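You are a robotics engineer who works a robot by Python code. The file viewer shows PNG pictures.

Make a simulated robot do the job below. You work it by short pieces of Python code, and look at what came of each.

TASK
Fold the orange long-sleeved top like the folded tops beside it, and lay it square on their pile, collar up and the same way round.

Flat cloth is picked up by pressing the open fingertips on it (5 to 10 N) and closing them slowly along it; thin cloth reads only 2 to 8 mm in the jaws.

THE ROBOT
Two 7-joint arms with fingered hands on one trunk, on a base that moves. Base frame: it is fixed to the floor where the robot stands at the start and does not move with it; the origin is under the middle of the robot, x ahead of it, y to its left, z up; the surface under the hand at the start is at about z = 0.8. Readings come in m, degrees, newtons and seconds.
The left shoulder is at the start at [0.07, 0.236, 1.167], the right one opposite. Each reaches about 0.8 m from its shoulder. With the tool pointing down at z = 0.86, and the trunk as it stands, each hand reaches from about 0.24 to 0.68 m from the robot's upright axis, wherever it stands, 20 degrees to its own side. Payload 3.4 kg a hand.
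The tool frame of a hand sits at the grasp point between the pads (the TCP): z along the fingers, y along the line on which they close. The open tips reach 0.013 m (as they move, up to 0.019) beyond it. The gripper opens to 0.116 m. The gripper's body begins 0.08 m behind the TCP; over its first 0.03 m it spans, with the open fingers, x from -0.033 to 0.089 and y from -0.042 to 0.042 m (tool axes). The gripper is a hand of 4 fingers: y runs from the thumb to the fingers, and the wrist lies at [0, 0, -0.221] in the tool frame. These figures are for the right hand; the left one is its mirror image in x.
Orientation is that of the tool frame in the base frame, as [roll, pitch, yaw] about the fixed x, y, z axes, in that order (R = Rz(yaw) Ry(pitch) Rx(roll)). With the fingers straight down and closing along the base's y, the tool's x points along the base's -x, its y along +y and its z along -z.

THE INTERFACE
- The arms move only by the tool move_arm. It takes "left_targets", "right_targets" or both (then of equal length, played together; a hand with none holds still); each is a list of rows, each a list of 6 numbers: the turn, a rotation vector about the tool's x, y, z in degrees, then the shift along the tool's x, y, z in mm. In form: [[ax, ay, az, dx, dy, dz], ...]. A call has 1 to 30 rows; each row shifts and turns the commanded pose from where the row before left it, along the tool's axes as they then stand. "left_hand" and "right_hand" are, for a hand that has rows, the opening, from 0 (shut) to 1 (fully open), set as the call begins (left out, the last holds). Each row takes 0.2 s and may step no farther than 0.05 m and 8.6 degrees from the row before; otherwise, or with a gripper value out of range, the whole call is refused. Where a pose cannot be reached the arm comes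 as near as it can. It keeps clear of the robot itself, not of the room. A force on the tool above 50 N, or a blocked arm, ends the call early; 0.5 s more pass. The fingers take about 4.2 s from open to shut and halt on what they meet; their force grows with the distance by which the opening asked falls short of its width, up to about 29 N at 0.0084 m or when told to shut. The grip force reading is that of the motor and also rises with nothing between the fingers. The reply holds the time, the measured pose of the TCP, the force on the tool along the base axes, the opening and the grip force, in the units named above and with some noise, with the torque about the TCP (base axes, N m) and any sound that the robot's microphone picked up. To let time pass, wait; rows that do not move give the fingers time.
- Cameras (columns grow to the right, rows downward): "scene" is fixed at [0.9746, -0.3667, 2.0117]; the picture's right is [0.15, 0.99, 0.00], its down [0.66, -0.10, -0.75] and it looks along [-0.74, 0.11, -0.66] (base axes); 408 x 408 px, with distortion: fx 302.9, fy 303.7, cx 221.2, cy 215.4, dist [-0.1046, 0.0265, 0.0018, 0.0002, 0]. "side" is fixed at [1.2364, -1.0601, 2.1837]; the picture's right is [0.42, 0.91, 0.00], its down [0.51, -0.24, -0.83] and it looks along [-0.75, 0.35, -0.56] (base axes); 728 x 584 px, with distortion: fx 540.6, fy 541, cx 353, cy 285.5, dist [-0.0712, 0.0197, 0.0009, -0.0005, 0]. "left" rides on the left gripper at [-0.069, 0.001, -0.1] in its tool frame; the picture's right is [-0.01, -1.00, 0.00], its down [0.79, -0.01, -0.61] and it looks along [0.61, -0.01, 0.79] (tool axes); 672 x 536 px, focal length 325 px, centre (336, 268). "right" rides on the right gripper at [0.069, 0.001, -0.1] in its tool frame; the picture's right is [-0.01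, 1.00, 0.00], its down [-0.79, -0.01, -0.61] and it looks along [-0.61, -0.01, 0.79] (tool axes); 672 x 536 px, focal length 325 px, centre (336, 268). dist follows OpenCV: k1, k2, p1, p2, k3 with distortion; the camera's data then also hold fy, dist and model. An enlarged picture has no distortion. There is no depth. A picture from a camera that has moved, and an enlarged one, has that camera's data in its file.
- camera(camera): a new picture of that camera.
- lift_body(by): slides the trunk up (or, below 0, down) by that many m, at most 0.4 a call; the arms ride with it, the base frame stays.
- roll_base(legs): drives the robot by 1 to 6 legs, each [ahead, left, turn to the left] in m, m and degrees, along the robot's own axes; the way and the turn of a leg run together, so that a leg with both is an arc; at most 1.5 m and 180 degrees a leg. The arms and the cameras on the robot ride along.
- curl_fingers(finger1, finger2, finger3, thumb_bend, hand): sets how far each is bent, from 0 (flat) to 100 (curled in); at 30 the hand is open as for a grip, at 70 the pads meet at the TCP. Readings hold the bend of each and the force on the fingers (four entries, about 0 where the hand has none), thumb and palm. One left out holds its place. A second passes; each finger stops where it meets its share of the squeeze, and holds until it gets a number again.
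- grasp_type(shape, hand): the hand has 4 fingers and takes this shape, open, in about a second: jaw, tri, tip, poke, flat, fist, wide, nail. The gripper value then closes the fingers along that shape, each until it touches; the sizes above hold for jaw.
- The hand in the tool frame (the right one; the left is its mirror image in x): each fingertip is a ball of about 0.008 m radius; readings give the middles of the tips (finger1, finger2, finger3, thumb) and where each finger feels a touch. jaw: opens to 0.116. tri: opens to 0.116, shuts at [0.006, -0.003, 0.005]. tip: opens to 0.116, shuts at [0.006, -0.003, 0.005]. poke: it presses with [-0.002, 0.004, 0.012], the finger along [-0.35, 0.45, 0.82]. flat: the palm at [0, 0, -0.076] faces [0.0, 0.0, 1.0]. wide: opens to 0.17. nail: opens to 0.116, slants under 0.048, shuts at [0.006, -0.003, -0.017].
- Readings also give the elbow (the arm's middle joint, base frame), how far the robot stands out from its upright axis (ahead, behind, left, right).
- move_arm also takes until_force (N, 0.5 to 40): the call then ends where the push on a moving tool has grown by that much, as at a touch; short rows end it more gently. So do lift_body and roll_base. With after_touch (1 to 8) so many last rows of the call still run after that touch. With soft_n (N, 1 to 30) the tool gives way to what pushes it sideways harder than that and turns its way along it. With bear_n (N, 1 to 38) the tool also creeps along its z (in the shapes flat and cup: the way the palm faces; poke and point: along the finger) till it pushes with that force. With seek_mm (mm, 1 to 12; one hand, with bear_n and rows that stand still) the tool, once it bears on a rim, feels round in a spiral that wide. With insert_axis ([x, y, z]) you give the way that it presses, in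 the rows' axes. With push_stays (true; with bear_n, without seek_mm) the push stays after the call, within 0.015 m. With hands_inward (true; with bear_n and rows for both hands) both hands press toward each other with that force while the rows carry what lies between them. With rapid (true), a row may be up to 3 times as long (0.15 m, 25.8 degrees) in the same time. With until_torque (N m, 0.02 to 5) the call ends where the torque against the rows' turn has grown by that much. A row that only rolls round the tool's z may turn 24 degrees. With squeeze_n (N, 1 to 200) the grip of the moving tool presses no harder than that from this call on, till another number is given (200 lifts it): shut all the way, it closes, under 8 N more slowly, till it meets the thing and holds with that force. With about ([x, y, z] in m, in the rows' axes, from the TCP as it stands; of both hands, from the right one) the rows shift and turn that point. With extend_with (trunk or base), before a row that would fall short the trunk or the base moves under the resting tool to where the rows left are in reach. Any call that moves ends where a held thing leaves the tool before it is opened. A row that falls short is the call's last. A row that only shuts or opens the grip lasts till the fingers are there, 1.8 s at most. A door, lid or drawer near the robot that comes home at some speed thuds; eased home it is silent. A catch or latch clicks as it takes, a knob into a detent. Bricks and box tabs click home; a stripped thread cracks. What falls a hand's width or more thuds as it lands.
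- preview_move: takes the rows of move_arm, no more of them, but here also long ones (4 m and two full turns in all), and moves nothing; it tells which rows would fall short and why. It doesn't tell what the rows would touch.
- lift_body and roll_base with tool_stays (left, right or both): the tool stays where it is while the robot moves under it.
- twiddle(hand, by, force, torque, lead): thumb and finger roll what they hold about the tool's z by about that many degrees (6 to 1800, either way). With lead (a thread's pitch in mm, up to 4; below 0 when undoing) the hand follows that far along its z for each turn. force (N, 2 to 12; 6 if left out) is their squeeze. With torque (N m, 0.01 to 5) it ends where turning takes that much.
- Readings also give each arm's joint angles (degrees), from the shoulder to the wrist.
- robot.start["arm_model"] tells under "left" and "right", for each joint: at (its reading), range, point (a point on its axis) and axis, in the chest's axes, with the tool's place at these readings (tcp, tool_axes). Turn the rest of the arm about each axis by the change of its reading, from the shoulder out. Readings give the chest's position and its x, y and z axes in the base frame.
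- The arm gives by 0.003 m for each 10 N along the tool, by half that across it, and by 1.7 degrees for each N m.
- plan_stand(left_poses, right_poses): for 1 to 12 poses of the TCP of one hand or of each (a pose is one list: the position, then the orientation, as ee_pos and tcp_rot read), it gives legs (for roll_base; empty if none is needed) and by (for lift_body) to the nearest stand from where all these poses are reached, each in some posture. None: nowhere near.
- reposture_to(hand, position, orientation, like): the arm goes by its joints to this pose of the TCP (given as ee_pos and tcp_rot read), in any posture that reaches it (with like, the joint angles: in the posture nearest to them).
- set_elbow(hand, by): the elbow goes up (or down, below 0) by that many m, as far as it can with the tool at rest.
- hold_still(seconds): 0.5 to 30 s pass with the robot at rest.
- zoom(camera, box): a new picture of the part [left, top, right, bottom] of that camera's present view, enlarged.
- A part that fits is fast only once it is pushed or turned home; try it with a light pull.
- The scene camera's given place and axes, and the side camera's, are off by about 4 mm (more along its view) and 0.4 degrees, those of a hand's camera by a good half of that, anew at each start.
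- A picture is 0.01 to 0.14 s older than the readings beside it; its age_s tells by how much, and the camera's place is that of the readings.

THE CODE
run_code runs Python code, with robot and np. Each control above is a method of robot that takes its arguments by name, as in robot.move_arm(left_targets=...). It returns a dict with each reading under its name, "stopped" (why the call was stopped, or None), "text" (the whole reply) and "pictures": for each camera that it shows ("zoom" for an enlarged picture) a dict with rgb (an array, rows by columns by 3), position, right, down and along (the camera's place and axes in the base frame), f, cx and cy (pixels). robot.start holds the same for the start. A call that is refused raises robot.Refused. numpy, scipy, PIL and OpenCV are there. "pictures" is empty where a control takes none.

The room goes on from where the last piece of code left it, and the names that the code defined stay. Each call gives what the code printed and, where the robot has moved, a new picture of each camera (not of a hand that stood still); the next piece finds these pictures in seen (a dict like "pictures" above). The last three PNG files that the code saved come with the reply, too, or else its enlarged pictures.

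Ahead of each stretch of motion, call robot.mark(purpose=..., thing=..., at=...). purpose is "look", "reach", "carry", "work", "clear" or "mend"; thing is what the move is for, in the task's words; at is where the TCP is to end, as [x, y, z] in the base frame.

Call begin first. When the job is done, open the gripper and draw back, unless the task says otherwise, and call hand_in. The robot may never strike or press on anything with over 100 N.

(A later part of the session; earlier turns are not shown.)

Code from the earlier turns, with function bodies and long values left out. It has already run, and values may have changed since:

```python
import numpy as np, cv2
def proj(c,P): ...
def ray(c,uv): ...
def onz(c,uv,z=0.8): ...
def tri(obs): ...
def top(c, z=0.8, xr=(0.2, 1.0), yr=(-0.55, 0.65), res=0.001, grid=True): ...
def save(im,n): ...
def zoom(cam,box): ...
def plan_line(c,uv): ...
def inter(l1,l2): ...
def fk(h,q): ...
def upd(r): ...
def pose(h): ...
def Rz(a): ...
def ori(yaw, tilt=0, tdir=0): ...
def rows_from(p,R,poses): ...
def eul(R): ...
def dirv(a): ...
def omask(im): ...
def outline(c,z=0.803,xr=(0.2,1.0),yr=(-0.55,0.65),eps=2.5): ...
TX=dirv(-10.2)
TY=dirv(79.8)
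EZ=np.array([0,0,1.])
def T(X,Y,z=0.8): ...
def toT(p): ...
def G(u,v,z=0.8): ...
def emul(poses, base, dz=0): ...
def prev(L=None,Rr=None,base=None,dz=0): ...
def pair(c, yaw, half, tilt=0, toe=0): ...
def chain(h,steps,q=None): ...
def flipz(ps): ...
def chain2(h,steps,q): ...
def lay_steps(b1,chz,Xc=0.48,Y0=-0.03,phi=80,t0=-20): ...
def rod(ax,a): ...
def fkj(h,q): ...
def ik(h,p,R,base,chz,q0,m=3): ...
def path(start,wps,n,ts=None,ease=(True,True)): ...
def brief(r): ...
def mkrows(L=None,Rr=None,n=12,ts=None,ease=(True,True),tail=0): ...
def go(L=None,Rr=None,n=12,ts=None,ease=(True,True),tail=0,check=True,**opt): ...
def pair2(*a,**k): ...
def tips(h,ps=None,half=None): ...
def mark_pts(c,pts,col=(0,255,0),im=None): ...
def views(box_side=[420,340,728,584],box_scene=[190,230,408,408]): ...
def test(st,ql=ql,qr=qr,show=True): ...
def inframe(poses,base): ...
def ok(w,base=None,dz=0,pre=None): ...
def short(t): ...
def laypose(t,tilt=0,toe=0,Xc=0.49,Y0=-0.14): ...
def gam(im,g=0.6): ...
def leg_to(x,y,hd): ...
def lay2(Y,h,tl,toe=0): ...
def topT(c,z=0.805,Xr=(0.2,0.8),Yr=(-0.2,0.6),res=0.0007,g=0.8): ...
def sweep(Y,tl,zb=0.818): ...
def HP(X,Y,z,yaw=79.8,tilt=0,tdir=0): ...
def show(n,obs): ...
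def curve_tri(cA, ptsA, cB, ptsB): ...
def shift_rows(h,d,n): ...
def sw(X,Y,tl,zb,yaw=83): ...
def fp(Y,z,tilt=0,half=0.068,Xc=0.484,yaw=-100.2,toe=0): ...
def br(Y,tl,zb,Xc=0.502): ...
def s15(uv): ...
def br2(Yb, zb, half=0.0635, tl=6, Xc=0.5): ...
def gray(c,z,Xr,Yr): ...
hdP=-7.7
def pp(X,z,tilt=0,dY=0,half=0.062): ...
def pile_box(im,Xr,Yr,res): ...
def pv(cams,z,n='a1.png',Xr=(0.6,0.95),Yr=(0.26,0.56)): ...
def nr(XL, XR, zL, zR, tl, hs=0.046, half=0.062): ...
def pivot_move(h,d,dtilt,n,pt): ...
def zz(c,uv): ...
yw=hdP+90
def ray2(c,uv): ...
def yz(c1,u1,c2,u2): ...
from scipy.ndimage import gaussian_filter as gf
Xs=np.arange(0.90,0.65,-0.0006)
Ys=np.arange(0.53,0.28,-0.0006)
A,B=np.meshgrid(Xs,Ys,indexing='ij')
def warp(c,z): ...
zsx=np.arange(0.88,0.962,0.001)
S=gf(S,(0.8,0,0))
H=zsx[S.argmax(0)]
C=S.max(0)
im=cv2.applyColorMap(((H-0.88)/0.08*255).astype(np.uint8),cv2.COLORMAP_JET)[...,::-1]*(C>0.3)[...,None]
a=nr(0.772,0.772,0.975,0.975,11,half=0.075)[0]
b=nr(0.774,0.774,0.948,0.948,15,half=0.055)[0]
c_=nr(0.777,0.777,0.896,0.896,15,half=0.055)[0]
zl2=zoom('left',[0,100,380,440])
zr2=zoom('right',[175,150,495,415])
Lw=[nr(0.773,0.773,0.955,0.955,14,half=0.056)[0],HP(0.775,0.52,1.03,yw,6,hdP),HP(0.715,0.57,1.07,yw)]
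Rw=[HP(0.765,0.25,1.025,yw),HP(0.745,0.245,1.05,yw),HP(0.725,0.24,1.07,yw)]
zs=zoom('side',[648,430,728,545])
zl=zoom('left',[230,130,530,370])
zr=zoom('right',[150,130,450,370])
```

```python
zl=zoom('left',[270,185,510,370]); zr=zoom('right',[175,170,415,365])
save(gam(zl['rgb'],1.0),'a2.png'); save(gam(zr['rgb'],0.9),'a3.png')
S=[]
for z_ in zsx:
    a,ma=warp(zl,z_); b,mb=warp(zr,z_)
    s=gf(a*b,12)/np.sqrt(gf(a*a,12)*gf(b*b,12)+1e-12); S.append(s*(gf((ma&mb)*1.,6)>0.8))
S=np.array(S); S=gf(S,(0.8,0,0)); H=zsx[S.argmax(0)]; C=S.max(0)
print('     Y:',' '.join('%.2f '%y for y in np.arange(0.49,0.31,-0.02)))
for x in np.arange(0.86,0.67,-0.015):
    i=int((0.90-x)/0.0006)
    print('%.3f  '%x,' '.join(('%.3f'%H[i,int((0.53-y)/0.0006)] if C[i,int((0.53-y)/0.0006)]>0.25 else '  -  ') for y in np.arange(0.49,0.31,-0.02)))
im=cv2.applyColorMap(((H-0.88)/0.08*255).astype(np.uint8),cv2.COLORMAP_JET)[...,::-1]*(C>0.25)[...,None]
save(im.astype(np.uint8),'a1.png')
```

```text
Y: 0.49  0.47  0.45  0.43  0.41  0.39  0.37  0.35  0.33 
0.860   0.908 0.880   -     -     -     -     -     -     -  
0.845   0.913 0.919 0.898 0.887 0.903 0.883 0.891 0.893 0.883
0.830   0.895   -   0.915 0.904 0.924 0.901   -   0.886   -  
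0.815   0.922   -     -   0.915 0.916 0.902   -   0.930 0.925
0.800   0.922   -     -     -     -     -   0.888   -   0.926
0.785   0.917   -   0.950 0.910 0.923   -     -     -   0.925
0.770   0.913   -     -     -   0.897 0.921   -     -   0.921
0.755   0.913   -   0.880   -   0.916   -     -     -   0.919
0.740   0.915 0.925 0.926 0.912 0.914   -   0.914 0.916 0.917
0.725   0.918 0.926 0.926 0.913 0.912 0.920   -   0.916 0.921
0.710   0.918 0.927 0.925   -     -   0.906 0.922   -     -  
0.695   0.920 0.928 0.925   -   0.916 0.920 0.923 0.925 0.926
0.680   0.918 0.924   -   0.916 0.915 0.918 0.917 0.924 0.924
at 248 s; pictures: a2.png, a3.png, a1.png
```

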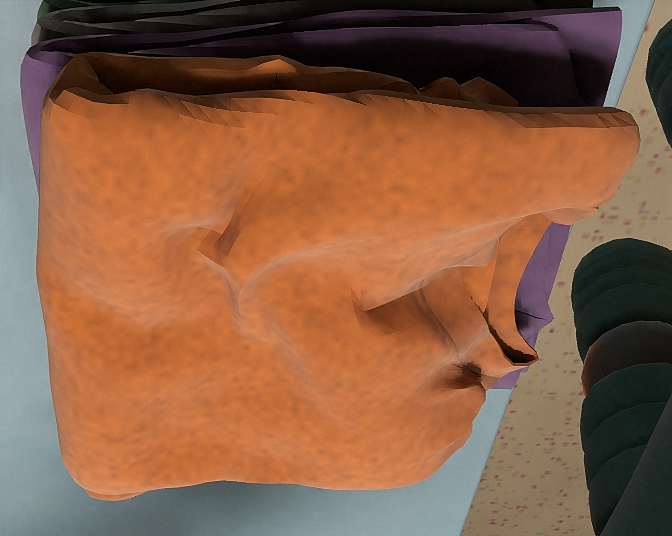

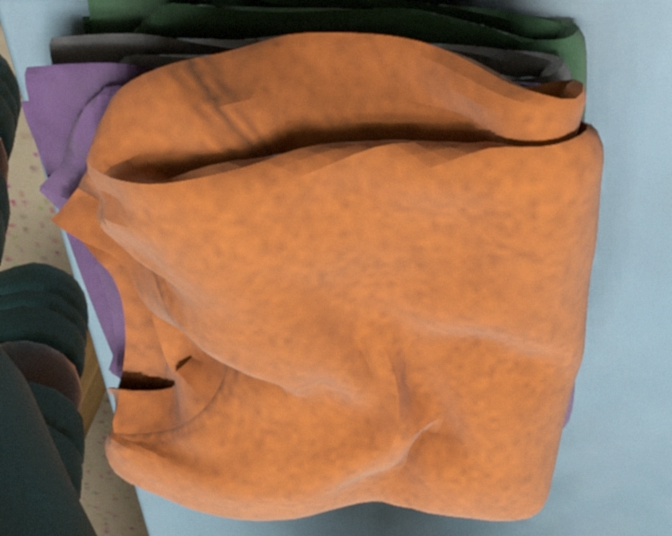

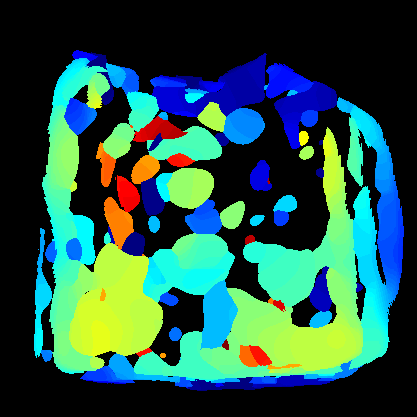

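```python
N=lambda X,z,tl,hf: nr(X,X,z,z,tl,half=hf)[0]
w1=[N(0.76,1.0,9,0.095),N(0.80,0.945,16,0.064)]
w2=[N(0.808,0.909,18,0.064),N(0.826,0.904,20,0.068),N(0.842,0.901,22,0.072)]
robot.mark(purpose='mend',thing='orange top: smooth its left shoulder and collar flat',at=[float(v) for v in w2[-1][0]])
r=go(w1,None,n=10,ease=(True,False),left_hand=0.66)
r=go(w2,None,n=15,ease=(False,True))
print([ (toT(t).round(3),t[2].round(3)) for t in tips('left')])
zr=zoom('right',[175,170,415,365]); save(gam(zr['rgb'],0.8),'a3.png')
```

```text
t 250.4 stopped: None
l [0.9105, 0.3162, 0.9632] [-164.1, 0.2, -97.6] F [0.2, 0.9, 0.4] w 0.0766 gf 0.1 ff [0.0, 0.1, 0.0, 0.0, 0.0, 0.0] q [96.5, 11.6, -102.3, 62.4, -92.6, 73.8, 54.9]
r [0.7556, 0.1077, 1.0701] [180.0, -0.1, -97.7] F [0.1, -0.4, -0.4] w 0.1155 gf 0.1 ff [0.1, 0.0, 0.1, 0.1, 0.0, 0.0] q [95.7, 38.9, -78.5, 88.9, 94.1, -105.1, -131.6]
base [0.2845, 0.3764, -10.5] chest z 1.1834
t 253.8 stopped: None
l [0.9516, 0.3196, 0.9234] [-157.9, -0.1, -97.4] F [-0.1, 1.1, 1.9] w 0.0756 gf 0.1 ff [0.1, 0.0, 0.0, 0.0, 0.1, 0.1] q [92.3, 8.7, -106.4, 54.4, -96.6, 63.9, 53.0]
r [0.7553, 0.1079, 1.0703] [180.0, -0.1, -97.7] F [0.1, 0.1, -0.6] w 0.1155 gf 0.0 ff [0.1, 0.0, 0.0, 0.0, 0.0, 0.0] q [95.7, 38.8, -78.5, 88.8, 94.1, -105.2, -131.7]
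base [0.2845, 0.3764, -10.5] chest z 1.183
[(array([0.839, 0.5  ]), np.float64(0.902)), (array([0.841, 0.463]), np.float64(0.902)), (array([0.926, 0.466]), np.float64(0.936)), (array([0.924, 0.504]), np.float64(0.936))]
at 254 s; pictures: scene, left, side, a3.png
```

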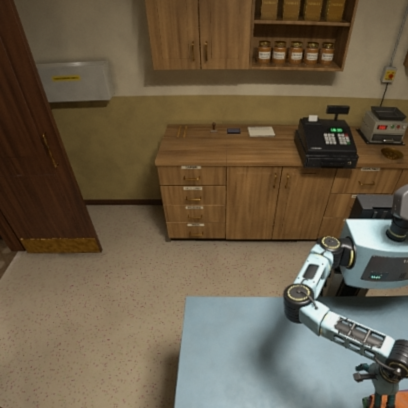

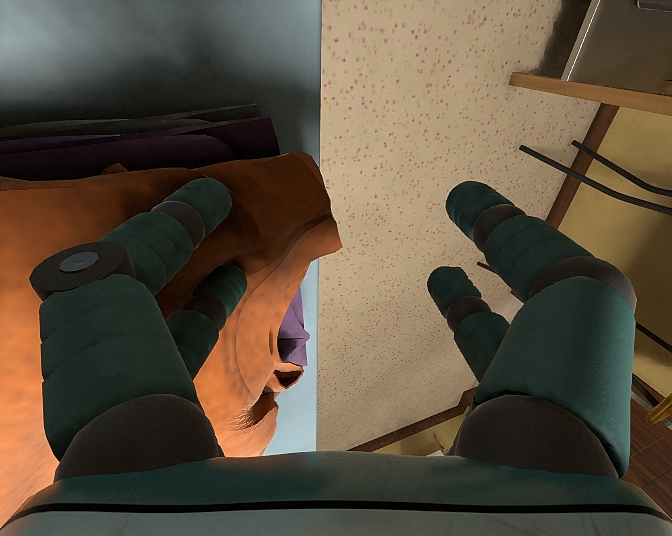

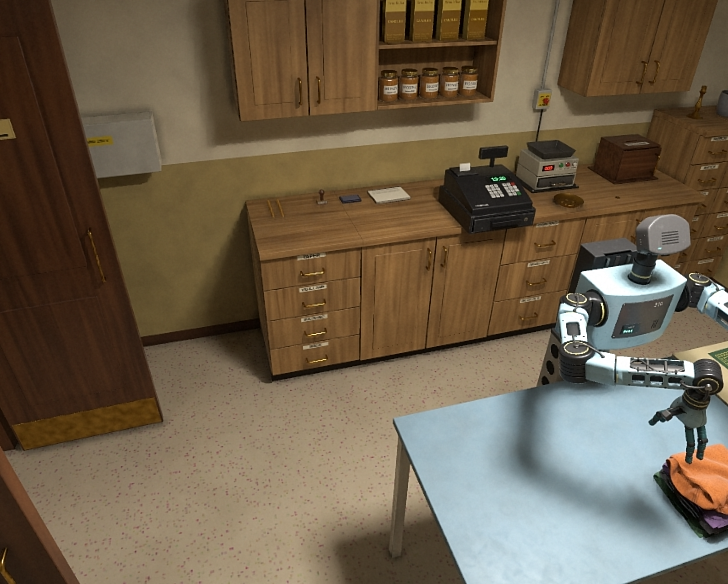

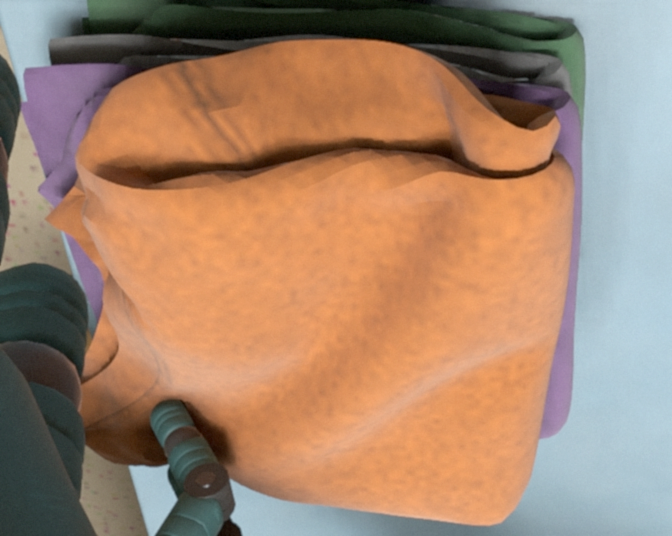

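```python
robot.mark(purpose='clear',thing='orange top on the pile',at=[float(v) for v in HP(0.715,0.57,1.07,yw)[0]])
r=go([N(0.840,0.93,22,0.072),N(0.835,0.96,20,0.074)],None,n=5,ease=(True,False))
r=go([HP(0.80,0.525,1.04,yw,9,hdP),HP(0.715,0.57,1.07,yw)],None,n=10,ease=(False,True),left_hand=1.0)
zs=zoom('side',[648,430,728,545]); save(gam(zs['rgb'],0.8),'a3.png')
zl=zoom('left',[270,175,520,375]); zr=zoom('right',[170,160,420,375])
save(np.hstack([gam(zl['rgb'],0.85),gam(zr['rgb'],0.8)]),'a2.png')
pv([zl,zr],0.905,Yr=(0.24,0.56))
```

```text
t 255.3 stopped: None
l [0.9452, 0.3222, 0.9801] [-159.8, 0.1, -98.0] F [0.3, 1.3, 0.2] w 0.0759 gf 0.1 ff [0.0, 0.0, 0.1, 0.0, 0.1, 0.1] q [97.7, 10.3, -103.2, 56.4, -92.8, 70.9, 50.3]
r [0.7555, 0.1077, 1.0702] [180.0, -0.1, -97.7] F [0.2, 0.2, -0.2] w 0.1155 gf 0.1 ff [0.1, 0.1, 0.0, 0.1, 0.0, 0.0] q [95.7, 38.9, -78.5, 88.8, 94.1, -105.2, -131.6]
base [0.2845, 0.3764, -10.5] chest z 1.183
t 258.2 stopped: None
l [0.8046, 0.4348, 1.0692] [-180.0, -0.2, -97.7] F [0.4, 0.1, -0.1] w 0.1158 gf 0.2 ff [0.0, 0.0, 0.1, 0.1, 0.1, 0.0] q [109.5, 37.2, -96.9, 90.7, -74.4, 94.6, 55.8]
r [0.7555, 0.1084, 1.0703] [180.0, -0.1, -97.7] F [0.5, 0.4, -0.3] w 0.1155 gf 0.1 ff [0.1, 0.1, 0.0, 0.1, 0.0, 0.1] q [95.7, 38.8, -78.5, 88.7, 94.0, -105.1, -131.7]
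base [0.2845, 0.3764, -10.5] chest z 1.1835
at 258 s; pictures: scene, left, side, a3.png, a2.png, a1.png
```

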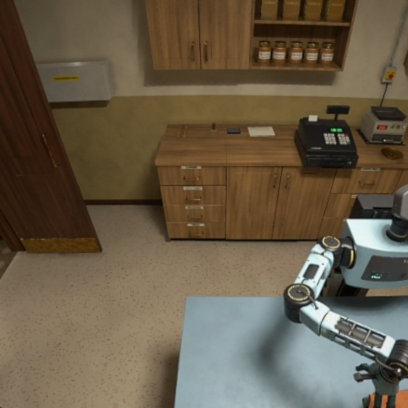

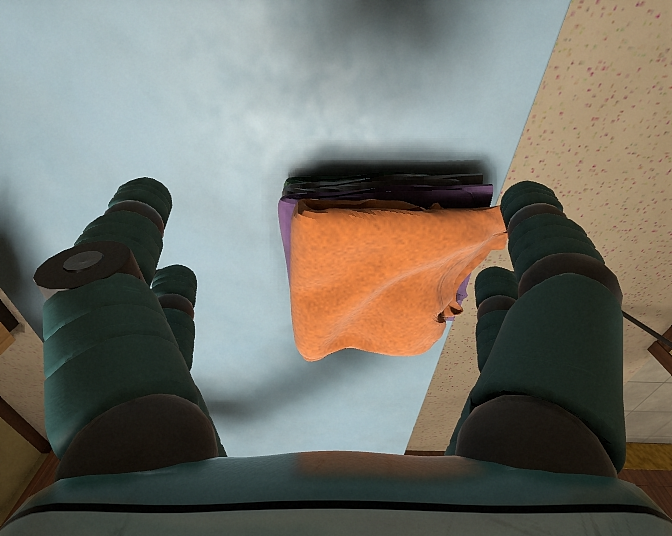

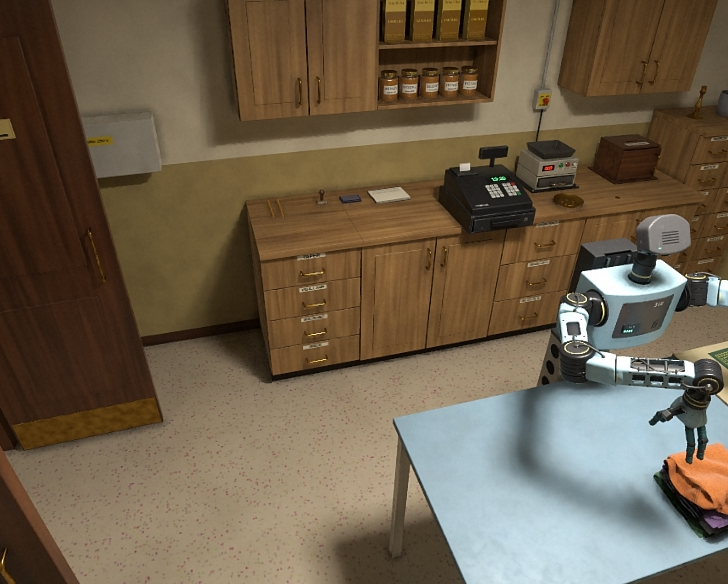

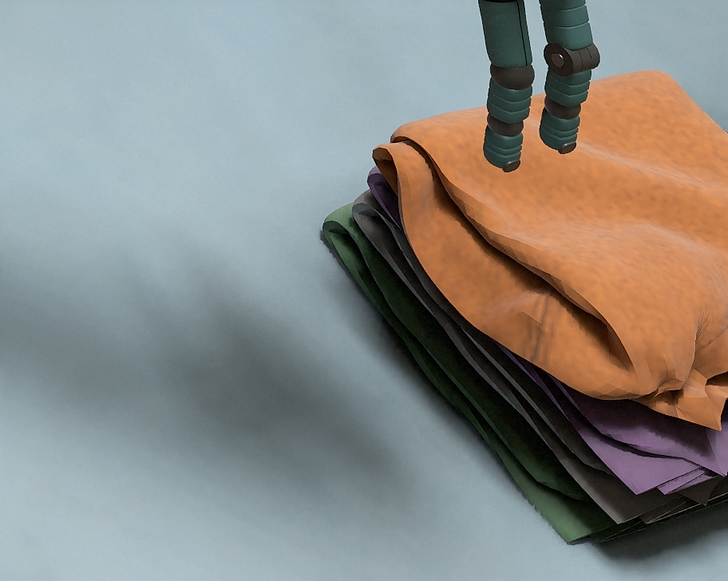

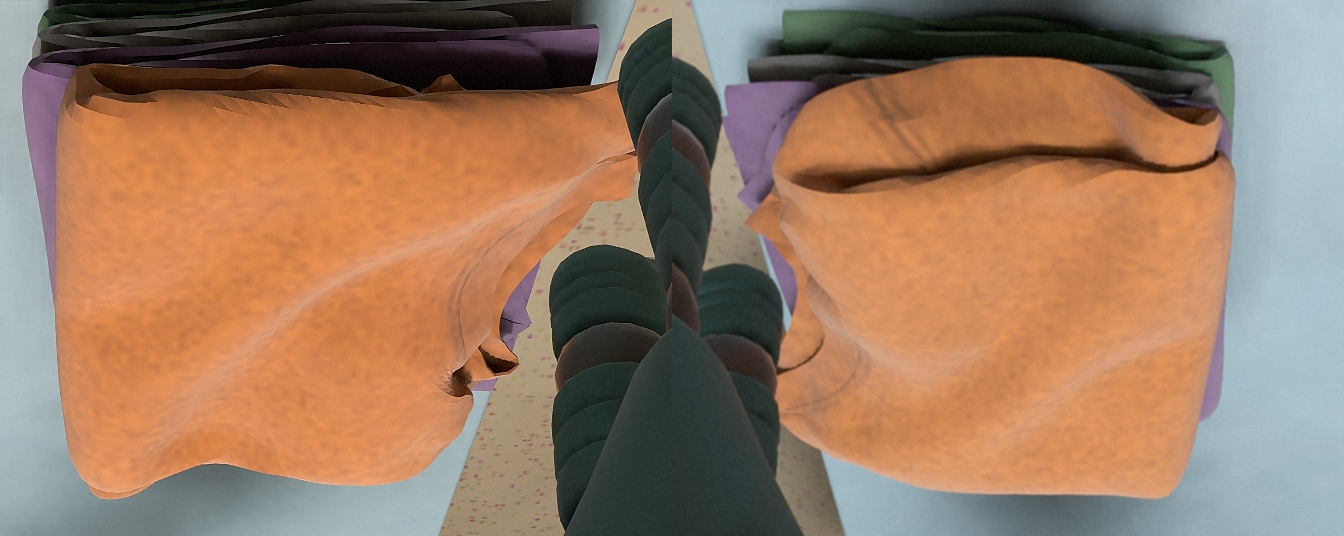

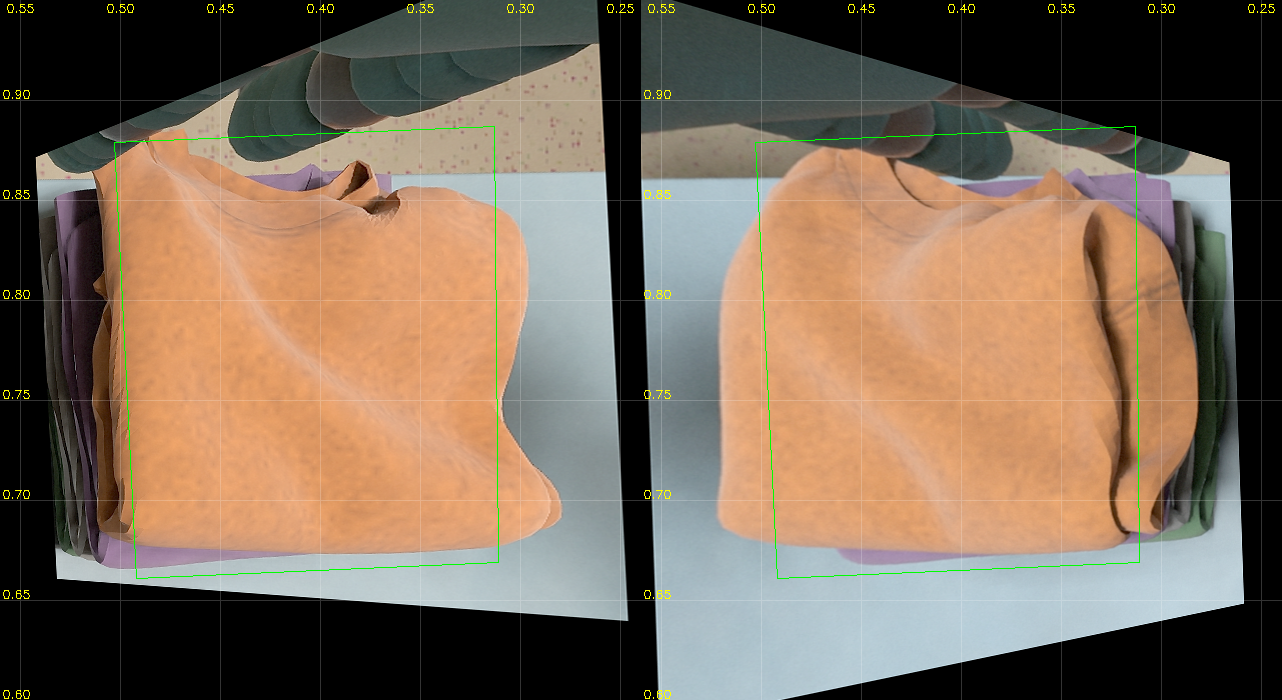

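```python
zl=zoom('left',[270,175,520,375]); zr=zoom('right',[170,160,420,375])
S=[]
for z_ in zsx:
    a,ma=warp(zl,z_); b,mb=warp(zr,z_)
    s=gf(a*b,12)/np.sqrt(gf(a*a,12)*gf(b*b,12)+1e-12); S.append(s*(gf((ma&mb)*1.,6)>0.8))
S=np.array(S); S=gf(S,(0.8,0,0)); H=zsx[S.argmax(0)]; C=S.max(0)
print('     Y:',' '.join('%.2f '%y for y in np.arange(0.49,0.31,-0.02)))
for x in np.arange(0.86,0.67,-0.015):
    i=int((0.90-x)/0.0006)
    print('%.3f  '%x,' '.join(('%.3f'%H[i,int((0.53-y)/0.0006)] if C[i,int((0.53-y)/0.0006)]>0.27 else '  -  ') for y in np.arange(0.49,0.31,-0.02)))
# outline: orange in both views at some height
hull=np.zeros(A.shape,bool)
for z_ in np.arange(0.885,0.925,0.005):
    hull|=warp(zl,z_)[1]&warp(zr,z_)[1]
hull=cv2.morphologyEx(hull.astype(np.uint8),cv2.MORPH_OPEN,np.ones((7,7)))>0
pts=np.c_[A[hull],B[hull]].astype(np.float32); print('centroid',pts.mean(0),'rect',cv2.minAreaRect(pts*1000),'area',hull.sum()*0.0006**2)
save((np.dstack([hull]*3)*255).astype(np.uint8),'a1.png')
print('lowest tips',min(t[2] for h in('left','right') for t in tips(h)))
```

```text
Y: 0.49  0.47  0.45  0.43  0.41  0.39  0.37  0.35  0.33 
0.860   0.882   -   0.885 0.898   -     -     -     -     -  
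0.845     -   0.905   -     -     -   0.905   -   0.895 0.906
0.830     -     -   0.932 0.941 0.905 0.905 0.915   -     -  
0.815     -     -     -     -   0.942   -     -     -   0.926
0.800     -     -     -     -     -     -     -     -   0.926
0.785     -     -     -   0.886   -     -     -     -   0.924
0.770     -     -   0.925   -   0.908   -     -     -   0.920
0.755   0.917 0.921   -   0.925 0.926   -     -     -   0.916
0.740   0.923 0.921 0.918   -   0.925   -     -     -   0.915
0.725   0.923   -   0.919 0.917   -   0.926 0.925   -   0.920
0.710   0.923 0.924 0.921   -     -     -   0.927 0.928 0.902
0.695   0.918 0.923 0.920 0.918 0.914 0.961 0.927 0.928 0.928
0.680     -   0.896 0.908 0.908 0.888 0.919 0.922 0.887 0.900
centroid [0.7708134  0.40599635] rect ((777.9917602539062, 400.78466796875), (227.11944580078125, 212.94227600097656), 87.75434875488281) area 0.042056279999999995
lowest tips 1.0639358036941393
at 258 s; pictures: a1.png
```

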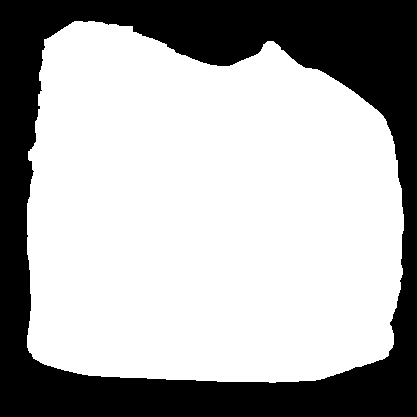

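Request:
hand_in()

```text
Handed in.
```

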